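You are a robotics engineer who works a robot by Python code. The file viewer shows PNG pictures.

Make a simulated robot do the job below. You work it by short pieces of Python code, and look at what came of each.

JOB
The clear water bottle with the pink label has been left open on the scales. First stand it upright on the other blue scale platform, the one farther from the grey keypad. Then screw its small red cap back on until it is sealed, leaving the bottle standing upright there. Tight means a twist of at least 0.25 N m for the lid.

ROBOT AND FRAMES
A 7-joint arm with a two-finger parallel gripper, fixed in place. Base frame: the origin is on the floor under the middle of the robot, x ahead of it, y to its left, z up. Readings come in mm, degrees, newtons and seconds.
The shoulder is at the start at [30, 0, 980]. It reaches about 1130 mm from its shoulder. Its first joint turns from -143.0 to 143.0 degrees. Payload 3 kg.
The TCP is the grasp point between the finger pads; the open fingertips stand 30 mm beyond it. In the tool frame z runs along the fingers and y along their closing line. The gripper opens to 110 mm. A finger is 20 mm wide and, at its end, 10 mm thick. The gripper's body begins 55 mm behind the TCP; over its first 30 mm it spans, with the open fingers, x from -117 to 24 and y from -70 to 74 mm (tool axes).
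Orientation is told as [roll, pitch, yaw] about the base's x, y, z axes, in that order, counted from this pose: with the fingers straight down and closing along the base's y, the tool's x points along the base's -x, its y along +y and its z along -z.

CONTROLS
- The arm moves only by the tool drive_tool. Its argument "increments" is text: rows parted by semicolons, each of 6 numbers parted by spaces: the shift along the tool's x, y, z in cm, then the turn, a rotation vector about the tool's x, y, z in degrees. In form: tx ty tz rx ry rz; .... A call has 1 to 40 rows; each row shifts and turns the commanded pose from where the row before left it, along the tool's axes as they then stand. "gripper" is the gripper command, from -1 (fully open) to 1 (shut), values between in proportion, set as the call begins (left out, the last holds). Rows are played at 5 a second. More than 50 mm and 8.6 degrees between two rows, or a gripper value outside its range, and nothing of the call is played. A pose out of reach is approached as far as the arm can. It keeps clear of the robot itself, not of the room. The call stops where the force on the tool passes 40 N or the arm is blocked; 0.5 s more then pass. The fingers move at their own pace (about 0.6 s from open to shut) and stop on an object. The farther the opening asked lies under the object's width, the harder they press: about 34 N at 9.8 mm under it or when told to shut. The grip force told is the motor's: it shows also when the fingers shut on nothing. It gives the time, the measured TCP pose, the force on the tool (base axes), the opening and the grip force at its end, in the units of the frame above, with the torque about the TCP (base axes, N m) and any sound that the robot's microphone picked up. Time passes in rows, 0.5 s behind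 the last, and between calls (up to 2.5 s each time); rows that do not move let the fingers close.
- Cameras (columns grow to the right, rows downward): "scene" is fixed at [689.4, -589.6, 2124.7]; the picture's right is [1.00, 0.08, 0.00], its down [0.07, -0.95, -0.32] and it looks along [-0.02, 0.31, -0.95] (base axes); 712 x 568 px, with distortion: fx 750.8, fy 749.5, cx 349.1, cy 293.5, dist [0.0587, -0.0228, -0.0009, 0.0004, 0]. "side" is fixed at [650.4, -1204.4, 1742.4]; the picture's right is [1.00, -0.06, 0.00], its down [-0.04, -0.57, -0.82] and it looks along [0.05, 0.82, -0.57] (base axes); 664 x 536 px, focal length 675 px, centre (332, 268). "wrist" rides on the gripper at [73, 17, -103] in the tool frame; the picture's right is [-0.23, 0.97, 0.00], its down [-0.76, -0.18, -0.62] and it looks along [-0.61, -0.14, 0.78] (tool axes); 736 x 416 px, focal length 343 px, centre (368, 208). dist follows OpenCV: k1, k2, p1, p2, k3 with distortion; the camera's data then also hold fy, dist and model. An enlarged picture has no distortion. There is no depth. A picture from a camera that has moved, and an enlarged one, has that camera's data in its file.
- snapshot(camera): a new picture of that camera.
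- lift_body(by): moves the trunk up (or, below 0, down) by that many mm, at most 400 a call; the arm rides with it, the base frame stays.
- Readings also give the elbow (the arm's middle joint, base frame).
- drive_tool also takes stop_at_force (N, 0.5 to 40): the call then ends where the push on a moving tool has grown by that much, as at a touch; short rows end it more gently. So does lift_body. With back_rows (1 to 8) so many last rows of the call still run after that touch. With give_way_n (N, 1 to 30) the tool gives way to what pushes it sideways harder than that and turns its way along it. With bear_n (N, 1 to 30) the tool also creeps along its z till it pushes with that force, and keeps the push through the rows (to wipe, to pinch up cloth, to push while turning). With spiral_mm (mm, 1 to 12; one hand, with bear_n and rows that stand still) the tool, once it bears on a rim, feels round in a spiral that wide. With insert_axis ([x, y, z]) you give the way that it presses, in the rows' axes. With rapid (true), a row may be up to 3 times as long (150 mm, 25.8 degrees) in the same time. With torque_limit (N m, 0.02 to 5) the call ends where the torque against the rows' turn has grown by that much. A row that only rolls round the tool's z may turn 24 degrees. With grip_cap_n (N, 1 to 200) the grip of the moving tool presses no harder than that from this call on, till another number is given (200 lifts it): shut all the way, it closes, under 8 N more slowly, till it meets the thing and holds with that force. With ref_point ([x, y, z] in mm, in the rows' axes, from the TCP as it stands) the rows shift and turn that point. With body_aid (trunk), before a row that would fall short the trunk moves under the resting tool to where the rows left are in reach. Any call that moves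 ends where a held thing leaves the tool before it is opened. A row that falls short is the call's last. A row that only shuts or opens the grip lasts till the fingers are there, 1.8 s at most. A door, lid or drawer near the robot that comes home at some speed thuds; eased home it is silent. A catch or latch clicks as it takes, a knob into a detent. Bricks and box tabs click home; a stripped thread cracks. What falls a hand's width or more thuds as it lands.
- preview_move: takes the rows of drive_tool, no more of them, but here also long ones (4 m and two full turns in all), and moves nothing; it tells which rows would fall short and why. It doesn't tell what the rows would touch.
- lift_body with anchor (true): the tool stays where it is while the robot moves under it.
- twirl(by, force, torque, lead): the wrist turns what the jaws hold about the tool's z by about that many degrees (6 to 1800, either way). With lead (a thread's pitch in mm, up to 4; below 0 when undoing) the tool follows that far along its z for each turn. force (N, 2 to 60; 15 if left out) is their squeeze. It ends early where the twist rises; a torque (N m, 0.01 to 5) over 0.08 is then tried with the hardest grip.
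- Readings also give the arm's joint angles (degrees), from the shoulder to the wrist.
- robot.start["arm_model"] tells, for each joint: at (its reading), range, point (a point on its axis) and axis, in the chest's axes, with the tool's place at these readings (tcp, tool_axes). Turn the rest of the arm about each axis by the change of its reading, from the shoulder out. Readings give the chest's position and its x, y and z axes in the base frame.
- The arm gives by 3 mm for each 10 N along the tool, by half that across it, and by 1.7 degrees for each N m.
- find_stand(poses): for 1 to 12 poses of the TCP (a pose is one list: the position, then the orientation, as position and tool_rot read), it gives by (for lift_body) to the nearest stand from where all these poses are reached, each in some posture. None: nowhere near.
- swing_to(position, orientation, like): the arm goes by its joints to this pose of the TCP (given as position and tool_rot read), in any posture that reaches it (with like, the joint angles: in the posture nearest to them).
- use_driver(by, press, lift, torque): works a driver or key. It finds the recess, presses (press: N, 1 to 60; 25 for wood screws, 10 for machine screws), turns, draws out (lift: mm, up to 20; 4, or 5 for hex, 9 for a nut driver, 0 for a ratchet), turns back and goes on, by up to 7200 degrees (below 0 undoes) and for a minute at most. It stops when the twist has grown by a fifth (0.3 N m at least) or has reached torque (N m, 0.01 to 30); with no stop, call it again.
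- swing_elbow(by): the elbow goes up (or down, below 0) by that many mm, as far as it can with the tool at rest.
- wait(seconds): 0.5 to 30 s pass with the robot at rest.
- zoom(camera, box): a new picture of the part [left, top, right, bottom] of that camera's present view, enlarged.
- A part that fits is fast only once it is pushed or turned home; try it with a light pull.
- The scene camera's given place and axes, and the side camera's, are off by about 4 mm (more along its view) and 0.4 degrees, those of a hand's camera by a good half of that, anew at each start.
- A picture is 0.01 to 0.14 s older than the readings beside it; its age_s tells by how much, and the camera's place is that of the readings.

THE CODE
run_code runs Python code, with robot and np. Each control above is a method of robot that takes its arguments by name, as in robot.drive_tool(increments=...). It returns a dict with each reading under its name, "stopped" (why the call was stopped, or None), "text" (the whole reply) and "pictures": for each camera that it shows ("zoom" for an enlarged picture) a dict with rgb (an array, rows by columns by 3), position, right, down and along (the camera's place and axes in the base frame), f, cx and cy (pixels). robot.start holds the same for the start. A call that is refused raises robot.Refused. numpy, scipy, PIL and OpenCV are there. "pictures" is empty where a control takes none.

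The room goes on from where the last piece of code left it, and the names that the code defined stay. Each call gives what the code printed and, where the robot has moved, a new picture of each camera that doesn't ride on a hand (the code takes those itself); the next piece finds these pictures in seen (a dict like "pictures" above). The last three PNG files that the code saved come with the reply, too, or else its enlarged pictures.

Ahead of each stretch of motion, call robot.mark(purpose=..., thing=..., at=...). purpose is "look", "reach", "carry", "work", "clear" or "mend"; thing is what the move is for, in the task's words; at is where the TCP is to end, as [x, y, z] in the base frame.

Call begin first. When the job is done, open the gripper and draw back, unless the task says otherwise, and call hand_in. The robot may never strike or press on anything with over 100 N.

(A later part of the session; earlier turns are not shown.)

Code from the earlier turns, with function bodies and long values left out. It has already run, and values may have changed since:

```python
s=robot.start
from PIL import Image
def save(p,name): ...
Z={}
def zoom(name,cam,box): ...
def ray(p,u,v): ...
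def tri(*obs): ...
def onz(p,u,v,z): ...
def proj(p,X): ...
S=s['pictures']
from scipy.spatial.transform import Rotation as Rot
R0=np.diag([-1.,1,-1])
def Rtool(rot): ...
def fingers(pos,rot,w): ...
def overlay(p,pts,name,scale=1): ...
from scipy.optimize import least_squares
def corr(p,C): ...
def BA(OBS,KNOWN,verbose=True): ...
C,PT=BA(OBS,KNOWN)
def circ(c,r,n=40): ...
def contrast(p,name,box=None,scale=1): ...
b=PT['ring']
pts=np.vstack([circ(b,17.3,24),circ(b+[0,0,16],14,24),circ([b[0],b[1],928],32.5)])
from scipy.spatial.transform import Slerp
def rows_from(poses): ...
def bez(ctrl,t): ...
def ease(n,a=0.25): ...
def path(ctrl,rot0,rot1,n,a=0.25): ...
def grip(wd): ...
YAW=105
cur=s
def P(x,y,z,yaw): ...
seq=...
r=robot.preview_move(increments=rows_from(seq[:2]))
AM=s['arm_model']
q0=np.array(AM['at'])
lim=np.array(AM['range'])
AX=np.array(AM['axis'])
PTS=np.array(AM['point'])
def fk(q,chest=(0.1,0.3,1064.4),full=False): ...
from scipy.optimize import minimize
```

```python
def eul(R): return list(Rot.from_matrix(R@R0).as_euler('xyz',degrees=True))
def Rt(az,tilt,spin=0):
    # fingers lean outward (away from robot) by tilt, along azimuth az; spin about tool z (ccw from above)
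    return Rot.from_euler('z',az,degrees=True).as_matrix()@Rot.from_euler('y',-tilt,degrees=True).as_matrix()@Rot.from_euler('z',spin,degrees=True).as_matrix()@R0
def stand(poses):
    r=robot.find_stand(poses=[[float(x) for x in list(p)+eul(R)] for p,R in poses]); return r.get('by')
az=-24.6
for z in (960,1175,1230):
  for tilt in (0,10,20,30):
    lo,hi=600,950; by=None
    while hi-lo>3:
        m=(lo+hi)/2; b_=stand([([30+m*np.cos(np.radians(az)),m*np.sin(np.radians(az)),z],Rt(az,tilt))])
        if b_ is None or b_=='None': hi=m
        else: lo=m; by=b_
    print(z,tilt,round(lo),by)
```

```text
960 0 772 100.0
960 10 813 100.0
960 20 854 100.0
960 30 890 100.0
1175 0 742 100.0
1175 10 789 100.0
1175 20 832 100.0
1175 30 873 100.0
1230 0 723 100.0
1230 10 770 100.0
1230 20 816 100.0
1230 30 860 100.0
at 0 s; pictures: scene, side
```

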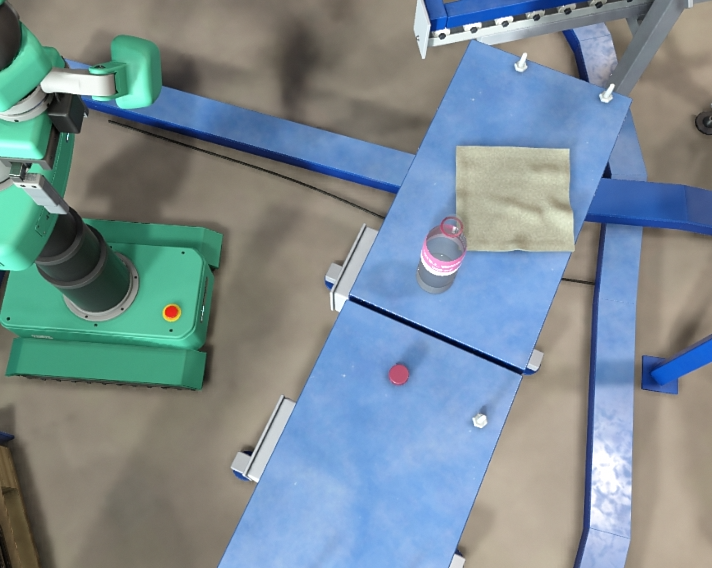

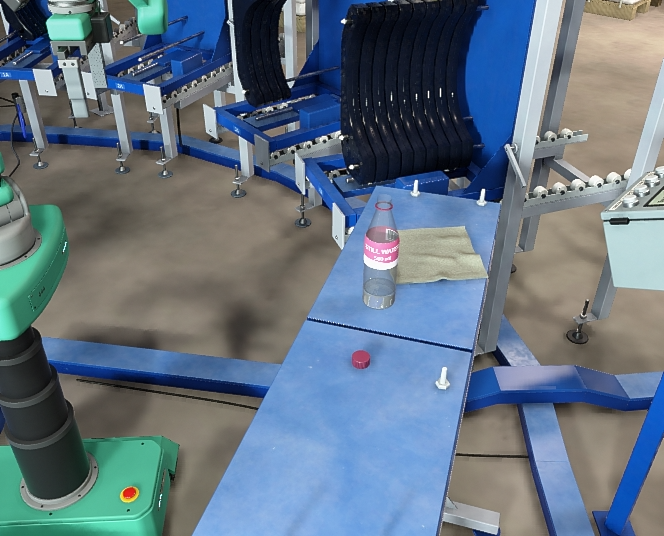

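```python
def maxr(z,tilt,az,spin=0,lo=650,hi=900):
    by=None
    while hi-lo>1.5:
        m=(lo+hi)/2; b_=stand([([30+m*np.cos(np.radians(az)),m*np.sin(np.radians(az)),z],Rt(az,tilt,spin))])
        if b_ is None or b_=='None': hi=m
        else: lo=m; by=b_
    return round(lo),by
for z in (850,900,930,1000,1050,1100,1130,1150,1170): print(z,maxr(z,0,-35))
for sp in (90,150,180,-90): print('spin',sp,maxr(1150,0,-35,sp))
# platform edge
pe=[onz(corr(Z['a1'],C),u,v,927) for u,v in [(254,322),(135,571)]]
S['scene']['cam']='scene'; S['side']['cam']='side'
pe+= [onz(corr(S['scene'],C),218,568,927), onz(corr(S['side'],C),193,535,927)]
print(np.round(pe,1))
```

```text
850 (773, 0.0)
900 (773, 0.0)
930 (772, 100.0)
1000 (773, 100.0)
1050 (769, 100.0)
1100 (762, 100.0)
1130 (756, 100.0)
1150 (753, 100.0)
1170 (746, 100.0)
spin 90 (752, 100.0)
spin 150 (752, 100.0)
spin 180 (739, 100.0)
spin -90 (752, 100.0)
[[ 662.5 -211.2  927. ]
 [ 639.6 -273.6  927. ]
 [ 504.9 -643.6  927. ]
 [ 500.8 -654.8  927. ]]
at 0 s; pictures: scene, side
```

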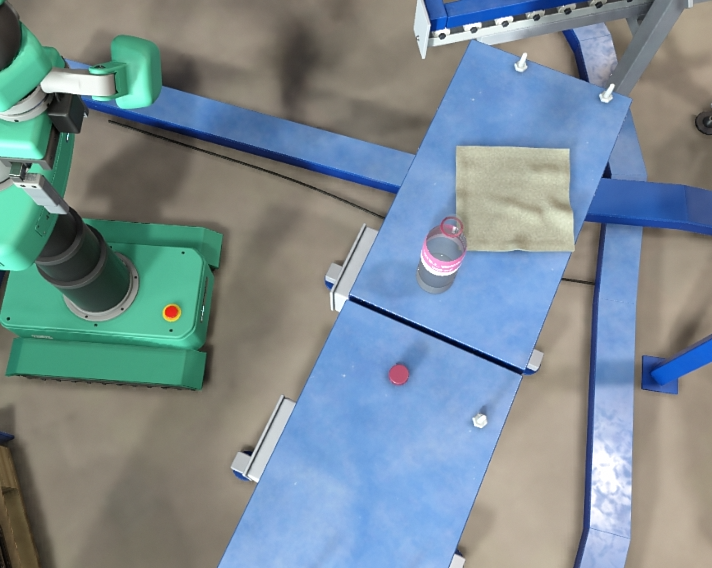

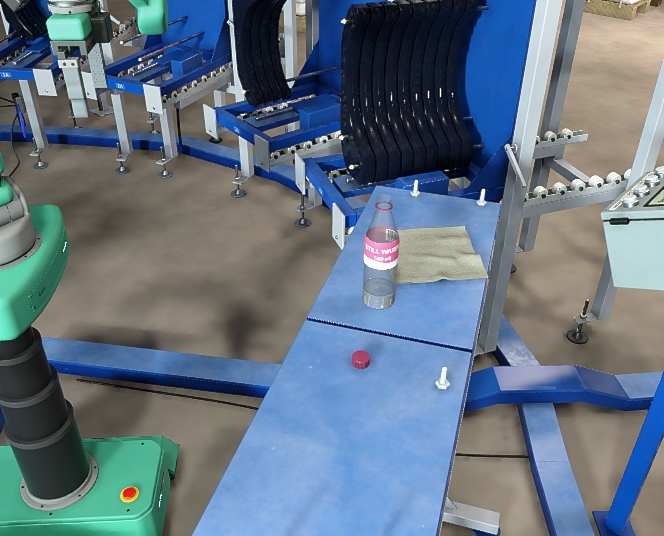

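```python
robot.mark(purpose='reach',thing='water bottle',at=[802,-157,1175])
cur=robot.lift_body(by=130,anchor=True); print(cur['text'])
```

```text
t: 2.6
position: [352.4, -207.0, 1392.9]
tool_rot: [0.1, 0.1, 0.0]
contact_force: [-0.1, 1.2, 0.5]
ft_torque: [-0.03, -0.01, -0.05]
width: 109.9
grip_force: 0.0
joint angles: [38.6, 0.2, -4.5, 22.8, 8.9, 29.5, -38.8]
elbow: [172.5, -65.4, 1696.4]
trunk travel left (down, up): [-488.0, 2.0]
chest position: [-0.1, 0.1, 1192.5]
chest axes: [[1.0, 0.0003, -0.0003], [-0.0003, 1.0, 0.0], [0.0003, 0.0, 1.0]]
at 3 s; pictures: scene, side
```

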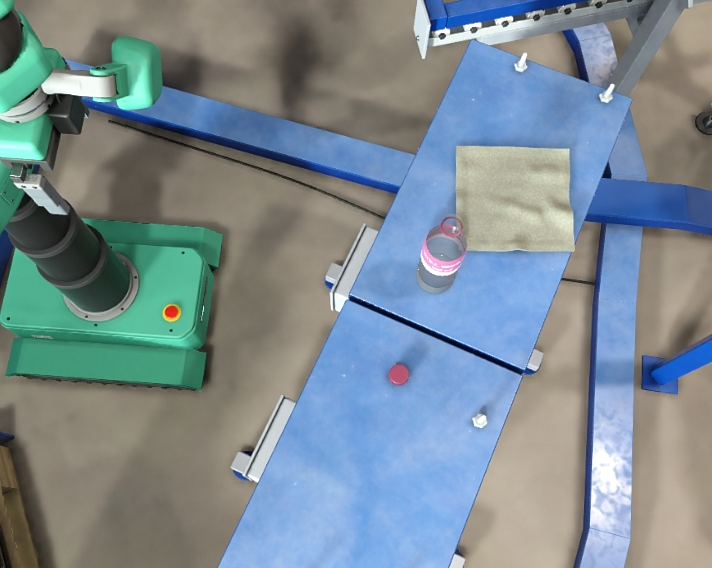

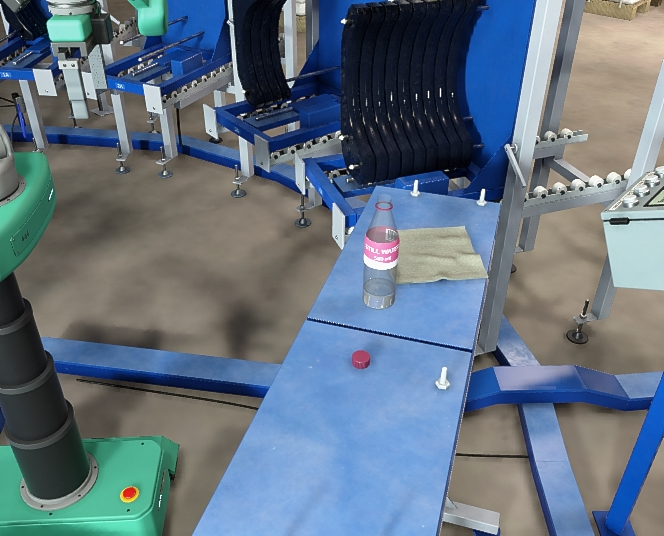

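```python
def here(c=None):
    c=c or cur; return (np.array(c['position'],float),Rtool(c['tool_rot']))
def prev(poses):
    r=robot.preview_move(increments=rows_from([here()]+poses)); return r['text']
def pol(r,az,z): return np.array([30+r*np.cos(np.radians(az)),r*np.sin(np.radians(az)),z])
def ok(poses): return 'fall short' not in prev(poses) or 'no row' in prev(poses).lower()
print(prev([(pol(700,-35,1180),Rt(-35,0))]))
for r_ in (735,742,749,756,763): print(r_,prev([(pol(700,-35,1180),Rt(-35,0)),(pol(r_,-35,1180),Rt(-35,0))])[:150])
for t in (5,6,7,8,10): print('cap',t,prev([(pol(700,-25,1100),Rt(-24.6,t)),(pol(800.3,-24.6,930)-30*Rt(-24.6,t)[:,2]+[6*np.tan(np.radians(t))*.9,0,0],Rt(-24.6,t))])[:150])
for t in (10,12,14,16): print('bottle',t,prev([(pol(790,-11.5,1220),Rt(-11.5,t))])[:150])
```

```text
every row is in reach
735 every row is in reach
742 every row is in reach
749 every row is in reach
756 would fall short: row 2 (row 2: joint 6 at its end (1 is at the shoulder); short by 7.0 mm and 0.0 degrees; no clear posture reaches the last pose fro
763 would fall short: row 2 (row 2: joint 6 at its end (1 is at the shoulder); short by 14.0 mm and 0.0 degrees; no clear posture reaches the last pose fr
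cap 5 would fall short: row 2 (row 2: the arm can't take that pose from this posture; short by 8.0 mm and 0.0 degrees; no clear posture reaches the last pos
cap 6 every row is in reach
cap 7 every row is in reach
cap 8 every row is in reach
cap 10 every row is in reach
bottle 10 would fall short: row 1 (row 1: the arm can't take that pose from this posture; short by 11.0 mm and 0.0 degrees; no clear posture reaches the last po
bottle 12 every row is in reach
bottle 14 every row is in reach
bottle 16 every row is in reach
at 3 s; pictures: scene, side
```

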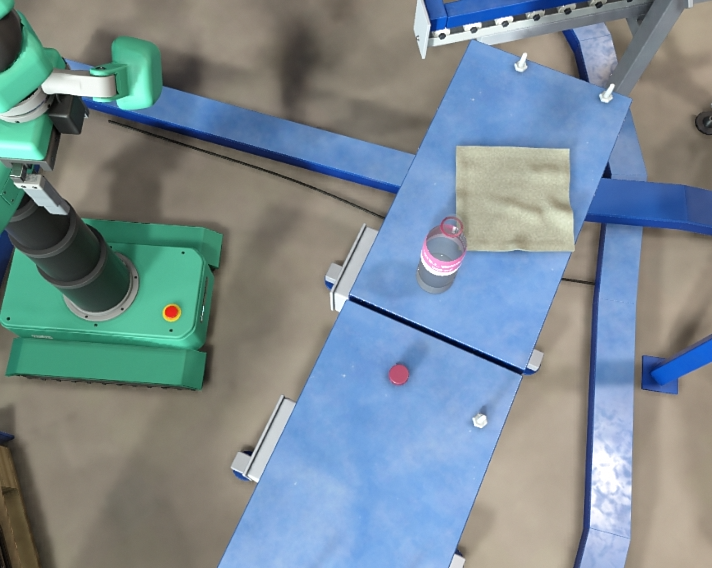

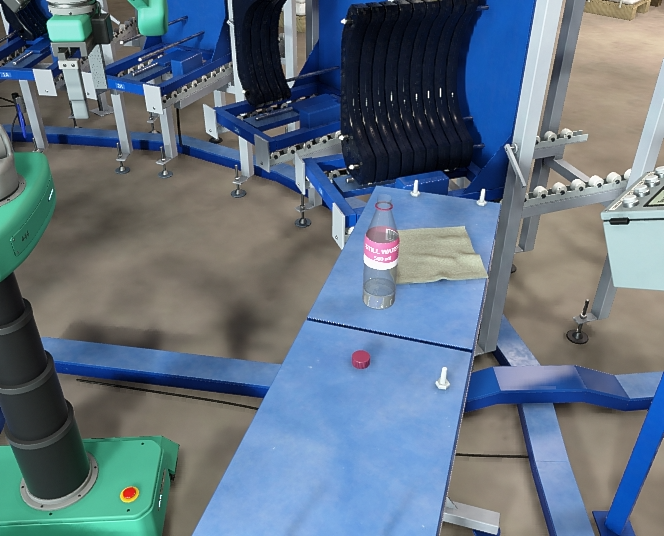

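```python
def path(ctrl,Ra,Rb,n,a=0.25):
    T=np.linspace(0,1,400); Pp=np.array([bez(ctrl,t) for t in T]); L=np.r_[0,np.cumsum(np.linalg.norm(np.diff(Pp,axis=0),axis=1))]
    e=ease(n,a); pts=[np.array([np.interp(x*L[-1],L,Pp[:,i]) for i in range(3)]) for x in e]
    sl=Slerp([0,1],Rot.from_matrix([Ra,Rb]))
    poses=[(p,sl(min(1,x)).as_matrix()) for p,x in zip(pts,e)]
    print('len %.0f, max step %.1f mm, %.1f deg'%(L[-1],np.diff(e).max()*L[-1],np.diff(e).max()*np.degrees(Rot.from_matrix(Ra.T@Rb).magnitude())))
    return poses
def go(poses,extra='',**kw):
    global cur
    inc=rows_from(poses)+extra
    t=robot.preview_move(increments=inc)['text']
    if 'every row is in reach' not in t: raise RuntimeError(t)
    cur=robot.drive_tool(increments=inc,**kw); print(cur['text']); return cur
def wz(name,box=None):
    if box: z=zoom(name,'wrist',box)
    else:
        z=dict(robot.snapshot(camera='wrist')['pictures']['wrist']); Z[name]=z; save(z,name+'.png')
    z['cam']='wrist'; z['R']=Rtool(cur['tool_rot']); z['tcp']=np.array(cur['position']); return z
RB=Rt(-11.5,15); dB=RB[:,2]
neck=np.array([809.2,-158.7,1152.]); GB=neck-24.3*dB; HB=GB-50*dB
p0,Ra=here()
robot.mark(purpose='reach',thing='water bottle',at=[float(x) for x in GB])
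go(path([p0,p0+[230,20,-10],HB-70*dB,HB],Ra,RB,16),gripper=grip(60))
wz('w1a')
zoom('h1','side',[320,110,450,240])['cam']='side'
print(HB,eul(RB))
```

```text
len 489, max step 37.3 mm, 1.4 deg
t: 6.9
position: [789.0, -155.1, 1229.5]
tool_rot: [-0.2, -15.0, -11.2]
contact_force: [-0.1, -0.9, 0.0]
ft_torque: [0.0, 0.01, 0.01]
width: 60.1
grip_force: 0.1
joint angles: [32.5, 22.7, -13.3, 1.2, 8.2, 29.9, 5.9]
elbow: [492.1, -120.5, 1454.6]
joints allow a turn about the tool's z of: [180.0, -180.0]
trunk travel left (down, up): [-488.0, 2.0]
chest position: [0.1, 0.4, 1195.1]
chest axes: [[1.0, 0.0001, -0.0006], [-0.0001, 1.0, 0.0], [0.0006, 0.0, 1.0]]
[ 790.355798   -154.86610377 1223.76828889] [np.float64(0.0), np.float64(-14.999999999999996), np.float64(-11.499999999999998)]
at 7 s; pictures: scene, side, w1a.png, h1.png
```

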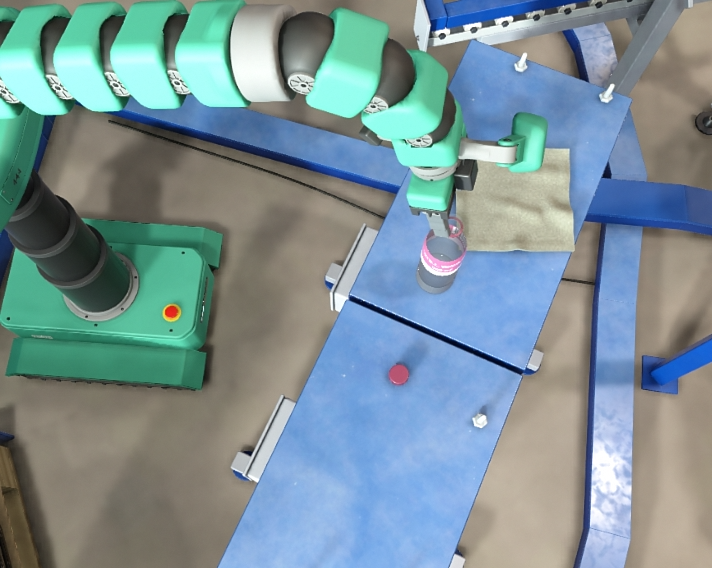

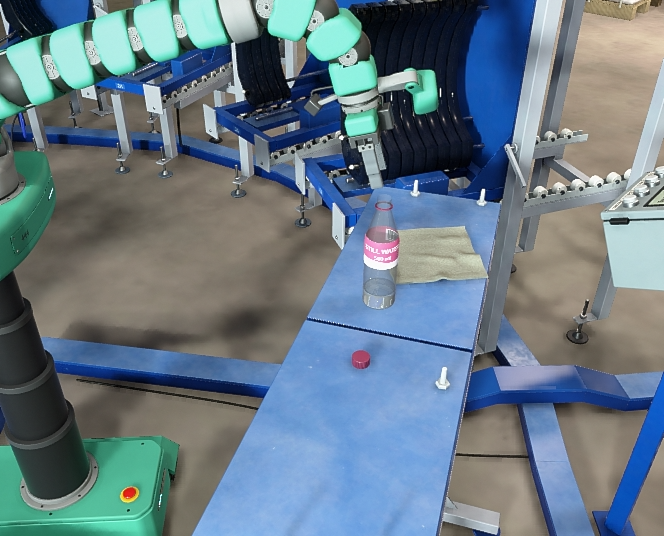

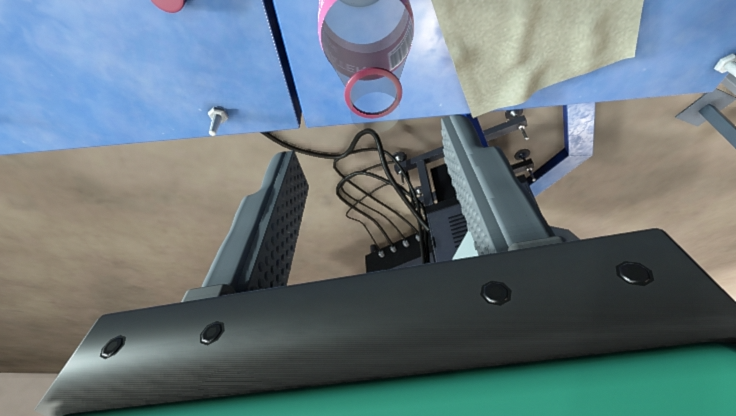

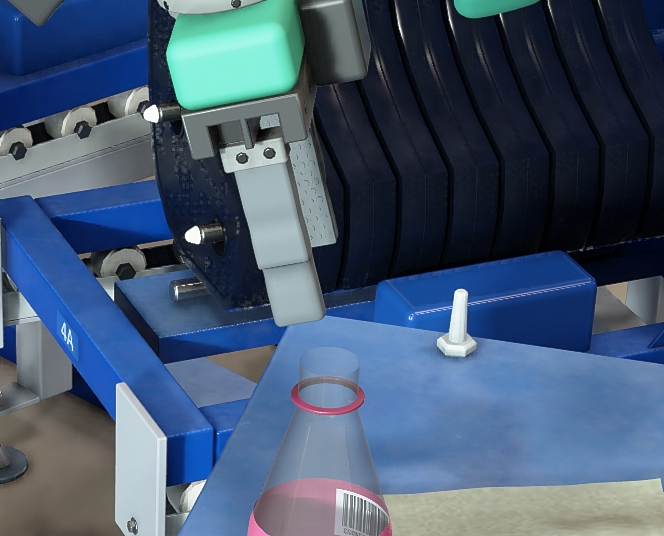

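```python
wz('w1b',[300,40,450,130]); wz('w1c',[130,0,370,140]); zoom('h2','scene',[400,190,490,262])['cam']='scene'
F1=fingers(cur['position'],cur['tool_rot'],cur['width'])
b=PT['ring']
overlay(corr(Z['w1b'],C),np.vstack([circ(b,16,24),circ(b+[0,0,16],13,24)]),'o1.png')
overlay(corr(Z['h2'],C),F1,'o2.png'); overlay(corr(Z['h1'],C),F1,'o3.png')
print(proj(corr(Z['h1'],C),F1).round(1),proj(corr(Z['h2'],C),F1).round(1),proj(corr(Z['w1b'],C),b))
```

```text
[[321.9 301.6]
 [274.6 309.6]
 [320.  312.9]
 [272.4 320.9]
 [332.5 236.7]
 [287.1 244.7]
 [334.2 226.5]
 [289.1 234.4]] [[399.2 303.7]
 [283.8 287.4]
 [385.6 356.7]
 [270.  340. ]
 [478.8  -8.1]
 [365.  -22.2]
 [491.8 -58.9]
 [378.3 -72.6]] [[338.20586385 257.98676134]]
at 7 s; pictures: o1.png, o2.png, o3.png
```

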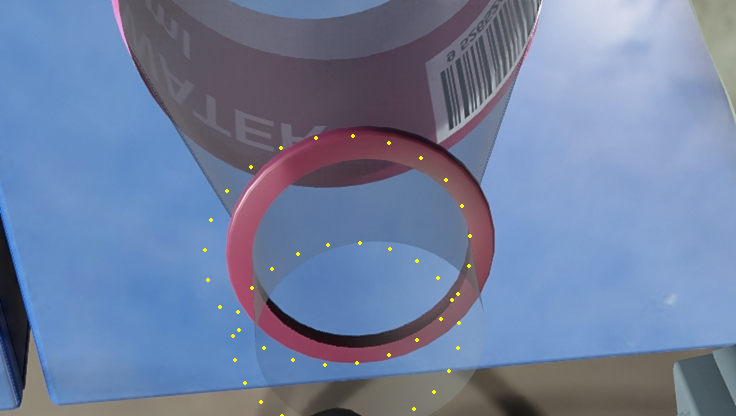

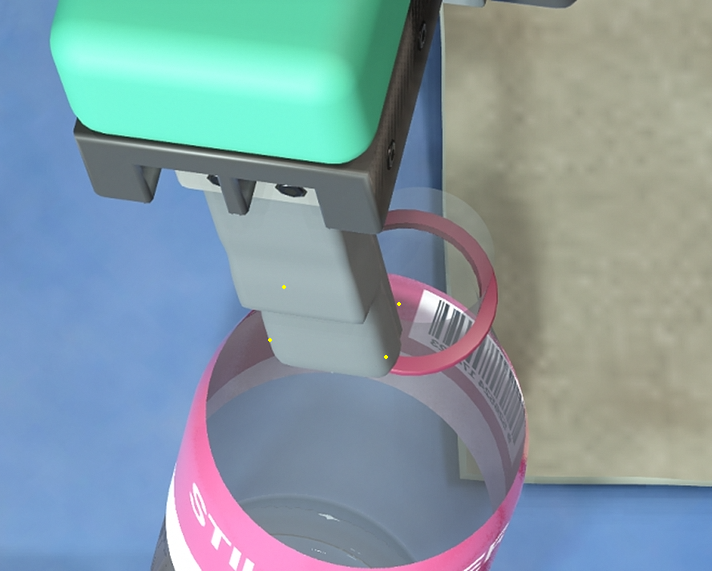

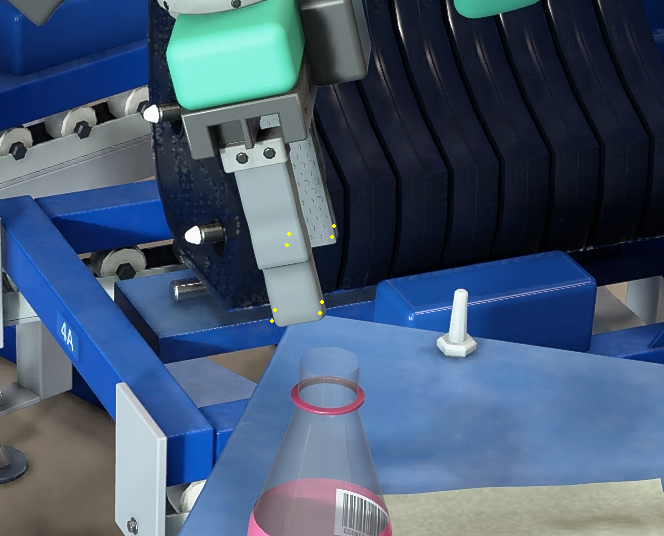

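```python
neck=np.array([807.8,-155.3,1153.]); GB=neck-24.3*dB
p0,Ra=here()
robot.mark(purpose='reach',thing='water bottle',at=[float(x) for x in GB])
go(path([p0,GB-25*dB,GB],Ra,RB,5,0.4))
print(GB)
wz('w2a',[250,80,510,230]); zoom('h3','side',[350,160,420,230])['cam']='side'
```

```text
len 55, max step 15.1 mm, 0.1 deg
t: 8.1
position: [803.0, -156.1, 1173.9]
tool_rot: [-0.2, -15.1, -11.7]
contact_force: [0.5, 0.5, 0.2]
ft_torque: [-0.02, -0.01, 0.01]
width: 60.1
grip_force: 0.0
joint angles: [31.9, 23.8, -13.5, 2.2, 6.6, 27.6, 6.8]
elbow: [499.7, -119.9, 1421.9]
joints allow a turn about the tool's z of: [180.0, -180.0]
trunk travel left (down, up): [-488.0, 2.0]
chest position: [0.3, 0.4, 1195.1]
chest axes: [[1.0, 0.0001, -0.0009], [-0.0001, 1.0, 0.0], [0.0009, 0.0, 1.0]]
[ 801.63695682 -154.04611469 1176.47199758]
at 8 s; pictures: scene, side, w2a.png, h3.png
```

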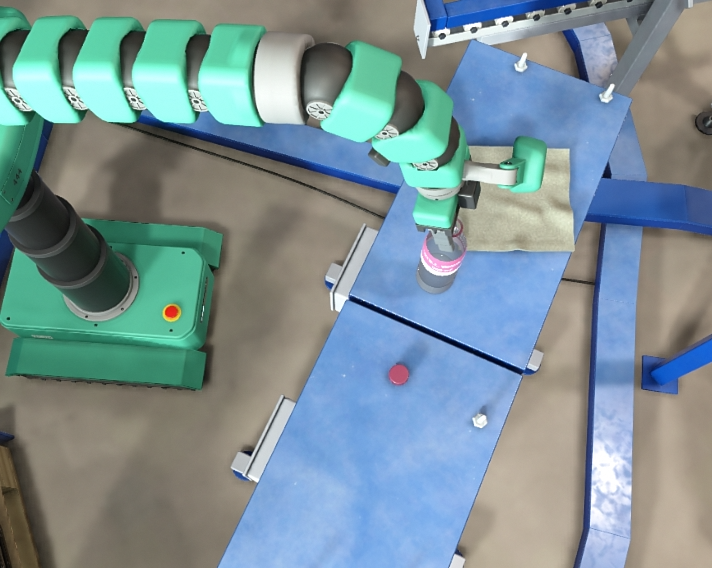

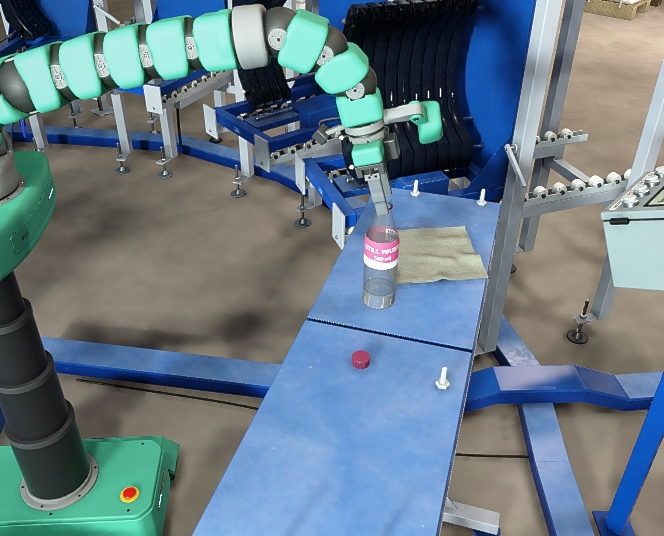

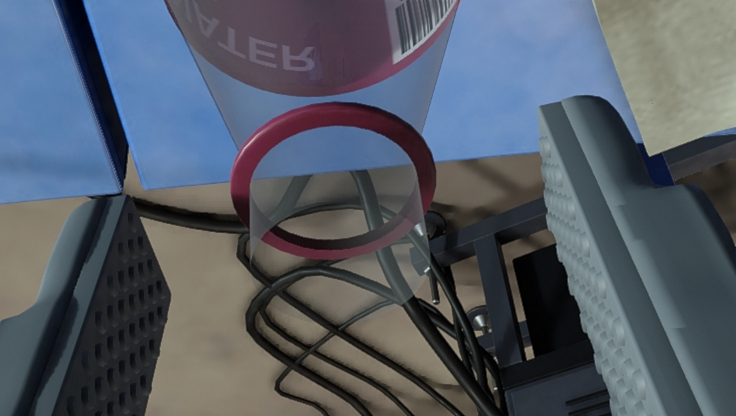

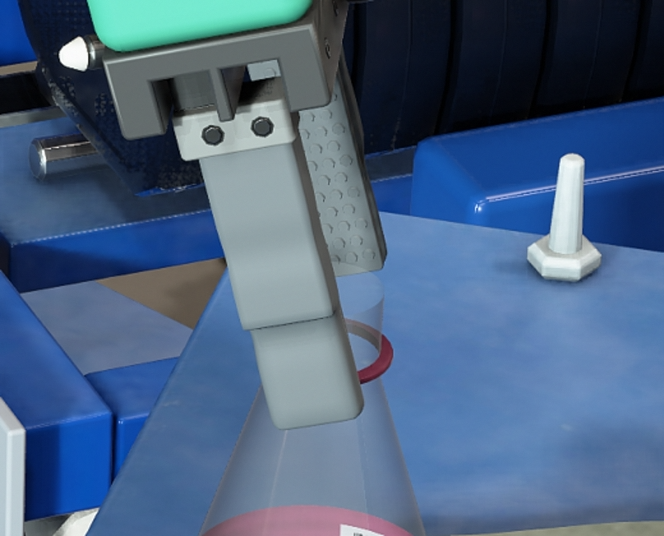

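```python
def toolcam(p,corrected=True):
    q=corr(p,C) if corrected else dict(p); R=p['R']; t=dict(q)
    t['position']=R.T@(q['position']-p['tcp'])
    for k in ('right','down','along'): t[k]=R.T@q[k]
    return t
tc=toolcam(Z['w2a']); print(tc['position'])
for u,v in [(131,196),(171,292),(540,106),(546,216)]: print(onz(tc,u,v,30).round(1))
Z['w0']['tcp']=np.array(s['position']); t0=toolcam(Z['w0'])
for u,v in [(478/2,324/2),(517/2,392/2),(1010/2,209/2),(1010/2,300/2)]: print('  ',onz(t0,u,v,30).round(1))
def fitcirc(p,pix,r,n,x0):
    n=np.array(n)/np.linalg.norm(n)
    def res(c):
        out=[]
        for u,v in pix:
            o,d=ray(p,u,v); X=o+d*((c-o)@n)/(d@n); out.append(np.linalg.norm(X-c)-r)
        return out
    o=least_squares(res,x0); return o.x,np.round(o.fun,2)
def redmask(p):
    a=np.asarray(p['rgb']).astype(int); return ((a[...,0]-a[...,1]>45)&(a[...,0]-a[...,2]>12))
up=Z['w2a']['R'].T@[0,0,1]
pix=[(230,193),(240,155),(275,120),(330,102),(385,111),(420,135),(437,172),(425,212),(385,247),(330,260),(280,252),(245,226)]
print(fitcirc(tc,pix,16,up,np.array([0,0,33.])))
F2=fingers(cur['position'],cur['tool_rot'],cur['width'])
print(proj(corr(Z['h3'],C),F2).round(1))
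overlay(corr(Z['h3'],C),np.vstack([F2,circ(b,16,24)]),'o1.png')
```

```text
[  72.11348009   17.41813054 -101.65148473]
[  8.4 -29.4  30. ]
[-10.3 -29.3  30. ]
[ 8.6 34.1 30. ]
[-10.1  33.2  30. ]
   [  8.4 -56.   30. ]
   [-10.9 -55.5  30. ]
   [ 8.5 58.1 30. ]
   [-12.3  58.3  30. ]
(array([ 3.02445371,  1.78732311, 28.77950448]), array([-0.1 , -0.35, -0.05,  0.37,  0.15, -0.04, -0.08, -0.32,  0.01,
        0.16,  0.29, -0.08]))
[[362.2 395.6]
 [276.7 408.9]
 [358.8 417.6]
 [272.7 430.9]
 [381.6 269.8]
 [299.4 283. ]
 [384.7 249.8]
 [303.  263.1]]
at 8 s; pictures: o1.png
```

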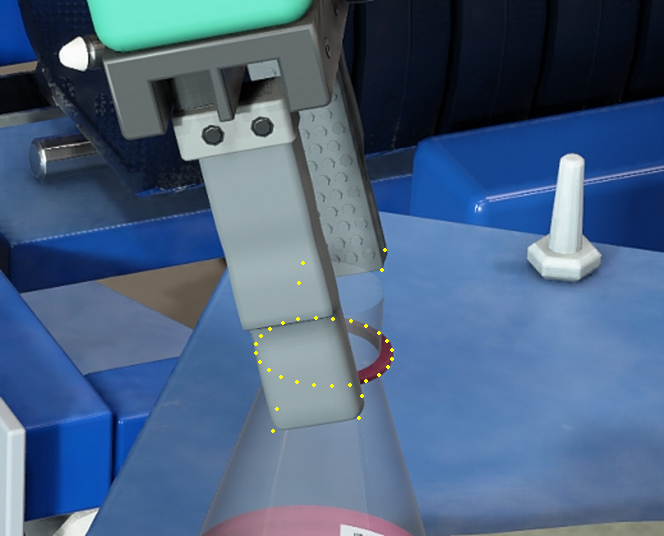

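```python
p0,Ra=here()
robot.mark(purpose='reach',thing='water bottle',at=[float(x) for x in p0+[0,-0.8,2]])
go([(p0,Ra),(p0+[0,0,2]-0.8*Ra[:,1],Ra)],extra='; 0 0 0 0 0 0'*5,gripper=1,grip_cap_n=20)
wz('w3a',[250,80,510,230]); zoom('h4','side',[335,160,435,320])['cam']='side'
```

```text
t: 9.7
position: [804.6, -156.6, 1177.5]
tool_rot: [-0.2, -15.0, -11.7]
contact_force: [-0.7, 0.4, 0.4]
mean force: [-0.07, 0.07, 0.13]
ft_torque: [0.03, 0.04, -0.01]
width: 25.1
grip_force: 19.6
joint angles: [31.8, 24.0, -13.4, 1.8, 6.3, 28.0, 6.7]
elbow: [504.6, -120.5, 1422.7]
joints allow a turn about the tool's z of: [180.0, -180.0]
trunk travel left (down, up): [-488.0, 2.0]
chest position: [0.3, 0.4, 1195.1]
chest axes: [[1.0, 0.0, -0.0008], [0.0, 1.0, 0.0], [0.0008, 0.0, 1.0]]
at 10 s; pictures: scene, side, w3a.png, h4.png
```

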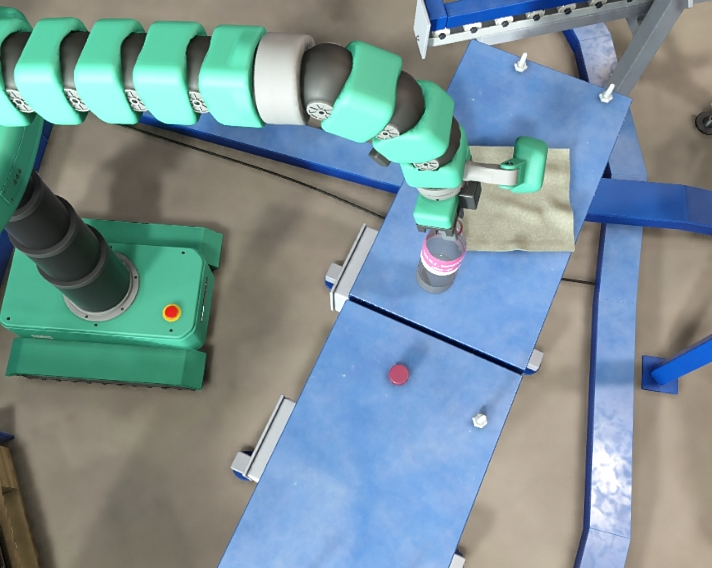

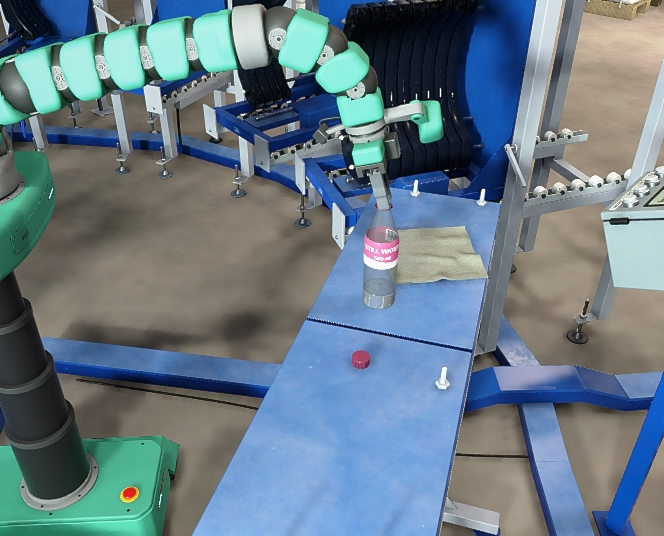

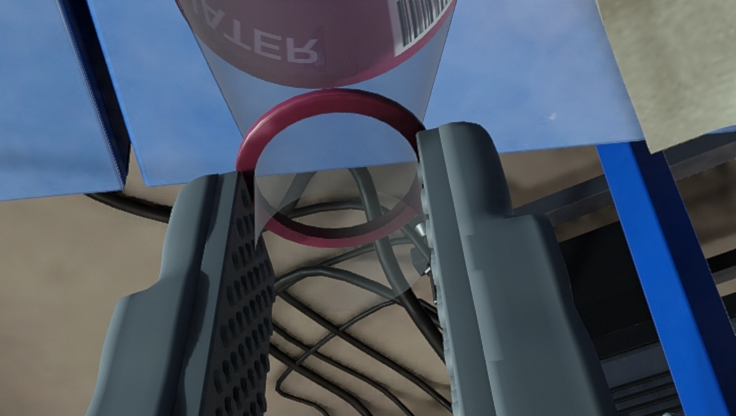

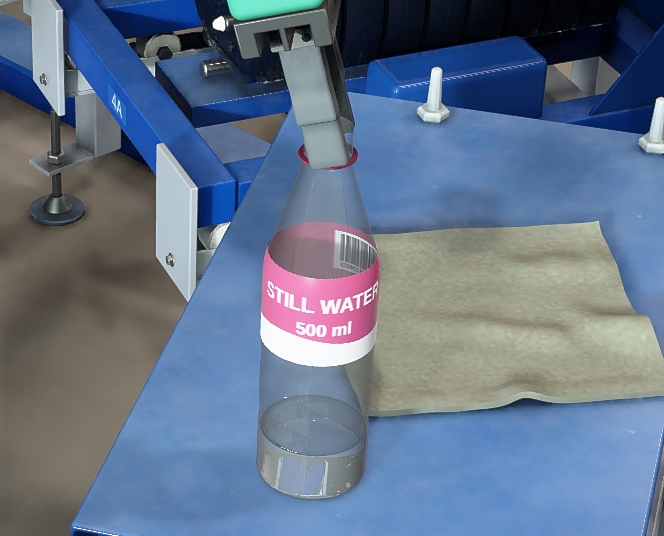

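```python
B0=np.array([809.2,-158.7,0]); B1=np.array([638.3,-420.6,0])
azB=np.degrees(np.arctan2(B1[1],B1[0]-30)); print(azB,np.hypot(B1[0]-30,B1[1]))
p0,Ra=here()
Rz=Rot.from_euler('z',azB+11.5,degrees=True).as_matrix()
pl=B1+Rz@(p0-B0); Rb=Rz@Ra
robot.mark(purpose='carry',thing='water bottle',at=[float(x) for x in pl])
up=np.array([0,0,1.]); dv=pl-p0
ctrl=[p0,p0+45*up,p0+50*up,p0+50*up+0.1*dv,pl+50*up-0.1*dv,pl+50*up,pl+45*up,pl+6*up]
ps=path(ctrl,Ra,Rb,20,0.35)
print(np.round([p for p,_ in ps]))
go(ps)
zoom('h5','side',[230,230,400,420])['cam']='side'; zoom('h6','scene',[250,340,420,470])['cam']='scene'
```

```text
-34.661344355658656 739.5493560270335
len 368, max step 24.6 mm, 1.6 deg
[[ 805. -157. 1178.]
 [ 805. -157. 1180.]
 [ 805. -157. 1188.]
 [ 804. -158. 1201.]
 [ 798. -167. 1215.]
 [ 787. -183. 1220.]
 [ 775. -203. 1223.]
 [ 761. -223. 1225.]
 [ 748. -244. 1226.]
 [ 734. -264. 1226.]
 [ 721. -285. 1226.]
 [ 708. -305. 1226.]
 [ 694. -326. 1226.]
 [ 681. -347. 1225.]
 [ 667. -367. 1224.]
 [ 655. -387. 1222.]
 [ 644. -404. 1218.]
 [ 636. -415. 1207.]
 [ 635. -417. 1194.]
 [ 635. -417. 1186.]
 [ 635. -417. 1183.]]
t: 14.3
position: [633.4, -416.6, 1179.2]
tool_rot: [0.1, -15.0, -34.9]
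contact_force: [-0.1, 1.1, -1.4]
ft_torque: [-0.02, -0.02, 0.0]
width: 24.3
grip_force: 17.3
joint angles: [40.2, 18.0, -4.0, 11.9, 4.9, 21.1, 0.2]
elbow: [398.5, -254.7, 1495.9]
joints allow a turn about the tool's z of: [170.0, -170.0]
trunk travel left (down, up): [-488.0, 2.0]
chest position: [0.2, 0.2, 1195.1]
chest axes: [[1.0, -0.0001, -0.0008], [0.0001, 1.0, 0.0002], [0.0008, -0.0002, 1.0]]
at 14 s; pictures: scene, side, h5.png, h6.png
```

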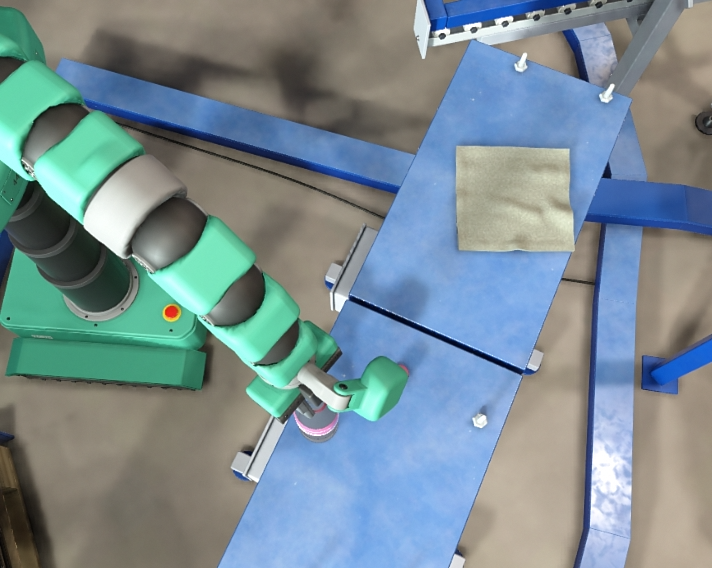

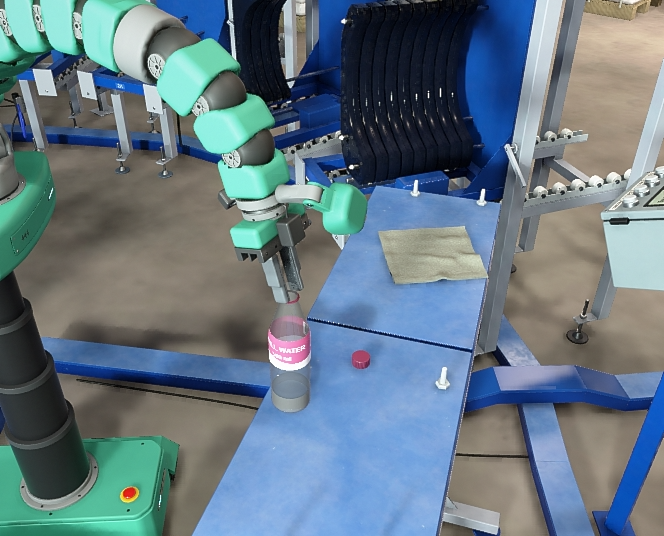

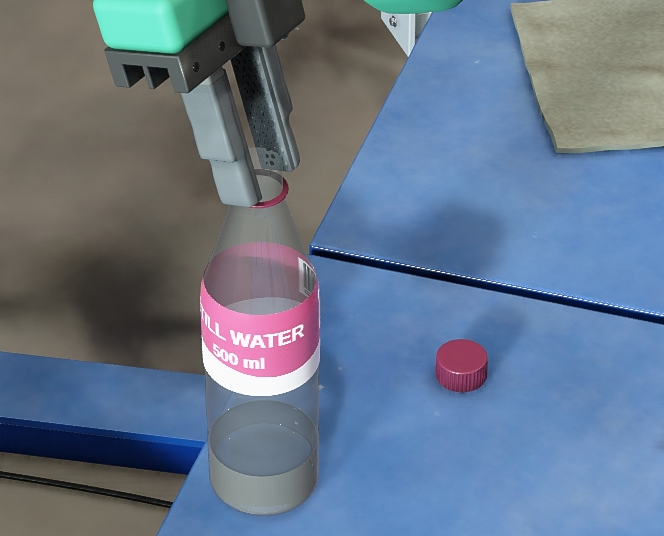

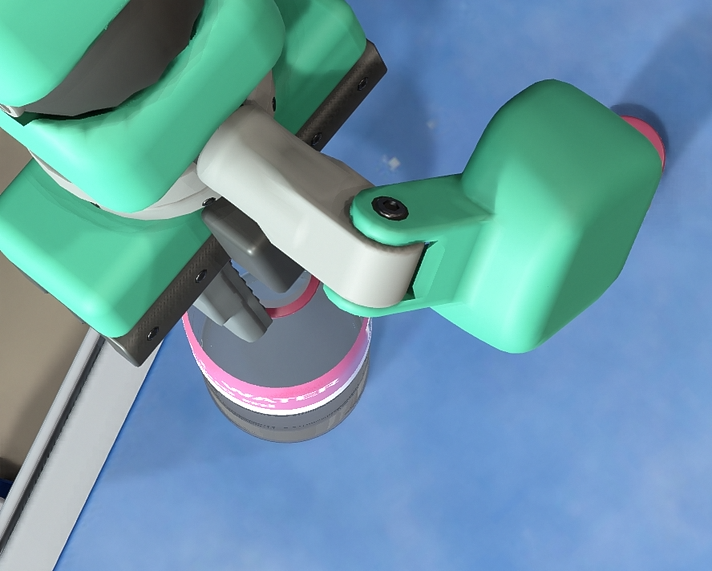

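```python
pts=np.vstack([circ([638.3,-420.6,934],31),circ([638.3,-420.6,1147],16.3,20)])
overlay(corr(Z['h5'],C),pts,'o1.png'); overlay(corr(Z['h6'],C),pts,'o2.png')
wz('w4a',[250,80,510,230])
overlay(corr(Z['z2'],C),np.vstack([circ([809.2,-158.7,928],31),circ(PT['ring'],16.3,20)]),'o3.png')
```

```text
at 14 s; pictures: o2.png, w4a.png, o3.png
```

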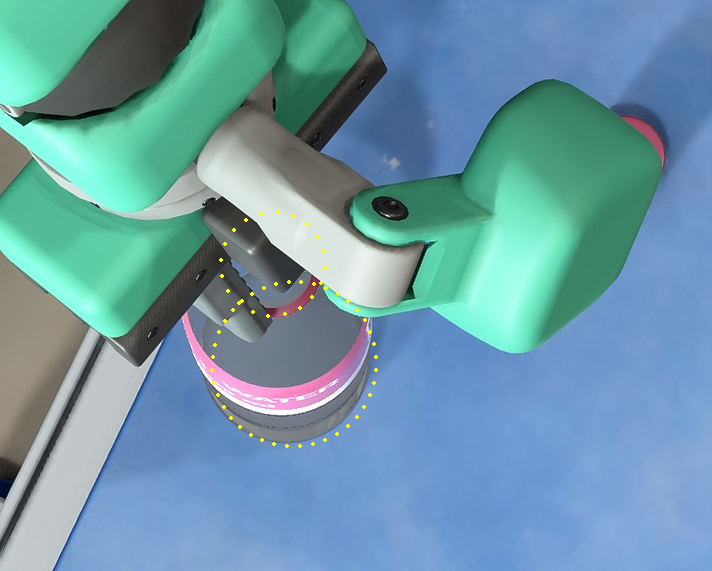

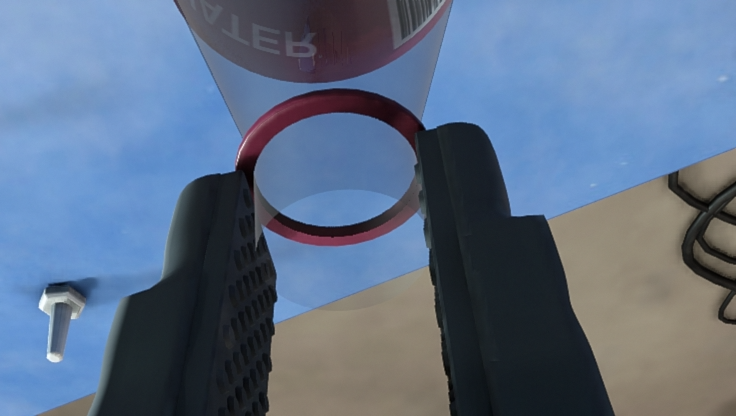

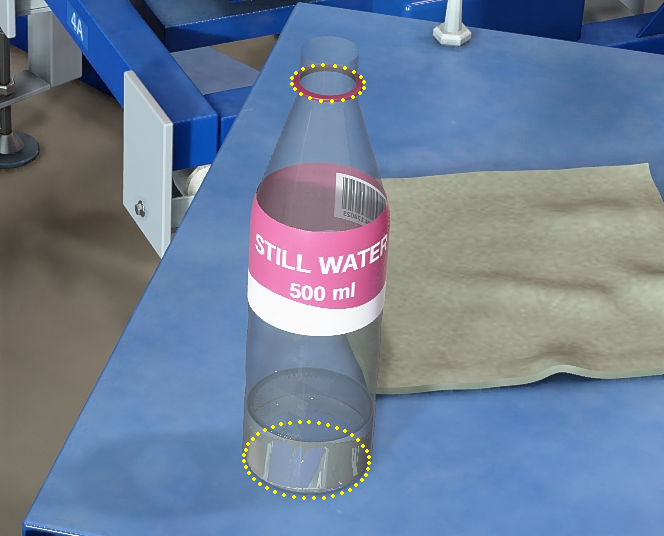

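```python
p0,Ra=here()
robot.mark(purpose='carry',thing='water bottle',at=[float(x) for x in p0-[0,0,5]])
go([(p0-up*1.5*i,Ra) for i in range(8)],stop_at_force=3)
print(cur['stopped'])
zoom('h7','side',[230,270,360,420])['cam']='side'; wz('w5a',[250,80,510,230])
```

```text
t: 15.9
position: [632.8, -416.3, 1176.0]
tool_rot: [0.0, -14.9, -34.8]
contact_force: [-0.3, 0.5, -0.4]
ft_torque: [0.04, 0.07, 0.0]
width: 24.3
grip_force: 17.5
joint angles: [40.1, 18.0, -4.0, 11.9, 4.8, 21.0, 0.2]
elbow: [396.2, -254.2, 1492.7]
joints allow a turn about the tool's z of: [170.0, -170.0]
trunk travel left (down, up): [-491.0, -1.0]
chest position: [0.1, 0.3, 1195.1]
chest axes: [[1.0, -0.0001, -0.0007], [0.0001, 1.0, 0.0001], [0.0007, -0.0001, 1.0]]
stopped in row 5: the force on the tool changed by as much as was asked; the commanded pose now lies on the row's line, as far along as the tool got
stopped in row 5: the force on the tool changed by as much as was asked; the commanded pose now lies on the row's line, as far along as the tool got
at 16 s; pictures: scene, side, h7.png, w5a.png
```

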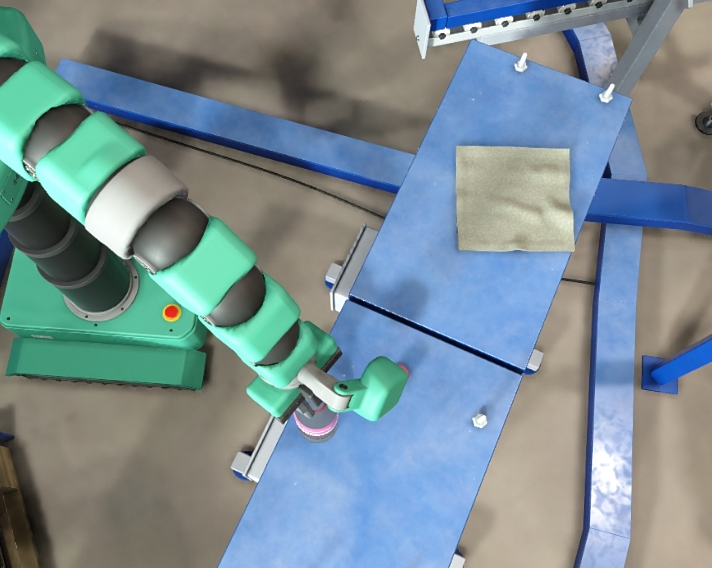

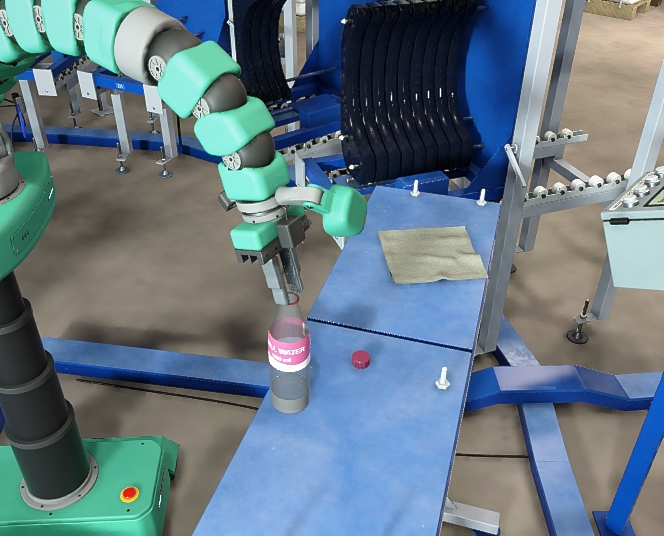

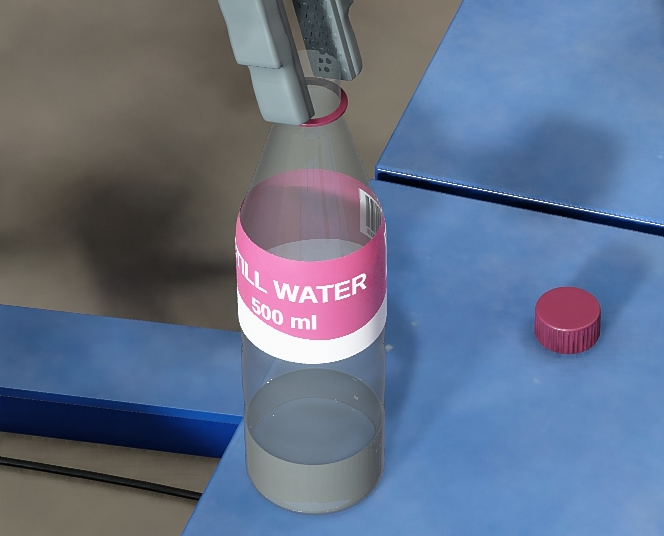

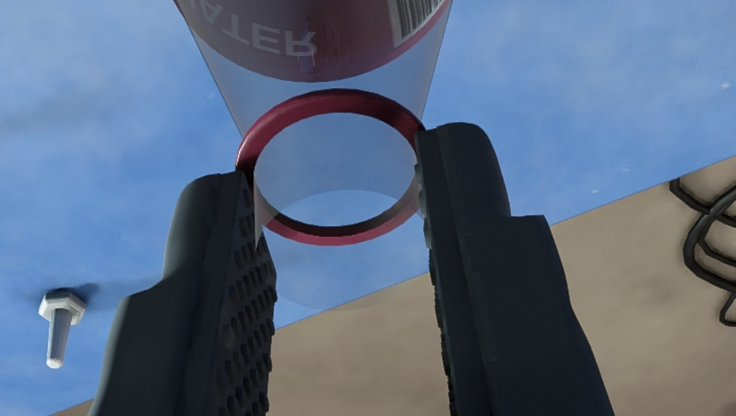

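```python
def box(x,y,z,n=7): return np.array(np.meshgrid(np.linspace(*x,n),np.linspace(*y,n),np.linspace(*z,n))).reshape(3,-1).T
def hand(wd): return np.vstack([box((-10,10),(wd/2,wd/2+12),(-55,30)),box((-10,10),(-wd/2-12,-wd/2),(-55,30)),box((-30,30),(-70,74),(-135,-55)),box((45,100),(-10,45),(-135,-80)),box((-130,-70),(-35,35),(-150,-55)),box((-50,50),(-50,50),(-220,-135))])
def clear(poses,Bc,wd):
    H=hand(wd); out=[]
    for p,R in poses:
        X=p+H@R.T; rad=np.hypot(X[:,0]-Bc[0],X[:,1]-Bc[1]); rb=np.interp(X[:,2],[1085,1140],[33,16.5])
        dr=rad-rb; dz=X[:,2]-1159; out.append(np.where((dr>0)&(dz>0),np.hypot(dr,dz),np.maximum(dr,dz)).min())
    return np.round(out)
Bc=np.array([636.5,-420.0])
RC=Rt(-24.65,7); dC=RC[:,2]; capc=np.array([757.4,-333.8,937.5]); GC=capc-24*dC; HC=GC-40*dC
p0,Ra=here(); dA=Ra[:,2]
ctrl=[p0,p0-50*dA,p0-60*dA+[10,10,0],np.array([700,-340,1240.]),np.array([735,-315,1220.]),np.array([740,-320,1120.]),HC-70*dC,HC]
ps=path(ctrl,Ra,RC,17,0.3)
print(np.round([p for p,_ in ps])); print(clear(ps,Bc,56)); print(clear([(GC,RC)],Bc,56))
print(robot.preview_move(increments=rows_from(ps+[(GC,RC)]))['text'])
```

```text
len 351, max step 26.4 mm, 1.0 deg
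[[ 633. -416. 1176.]
 [ 632. -416. 1180.]
 [ 630. -413. 1191.]
 [ 632. -406. 1208.]
 [ 644. -392. 1221.]
 [ 663. -374. 1223.]
 [ 682. -358. 1217.]
 [ 700. -344. 1204.]
 [ 715. -335. 1184.]
 [ 726. -329. 1161.]
 [ 733. -326. 1136.]
 [ 738. -325. 1110.]
 [ 742. -325. 1084.]
 [ 745. -327. 1058.]
 [ 747. -328. 1035.]
 [ 749. -330. 1017.]
 [ 750. -330. 1005.]
 [ 750. -331. 1001.]]
[11. 11. 10. 19. 30. 33. 34. 44. 59. 63. 50. 46. 45. 38. 32. 31. 31. 31.]
[31.]
every row is in reach
at 16 s; pictures: scene, side
```

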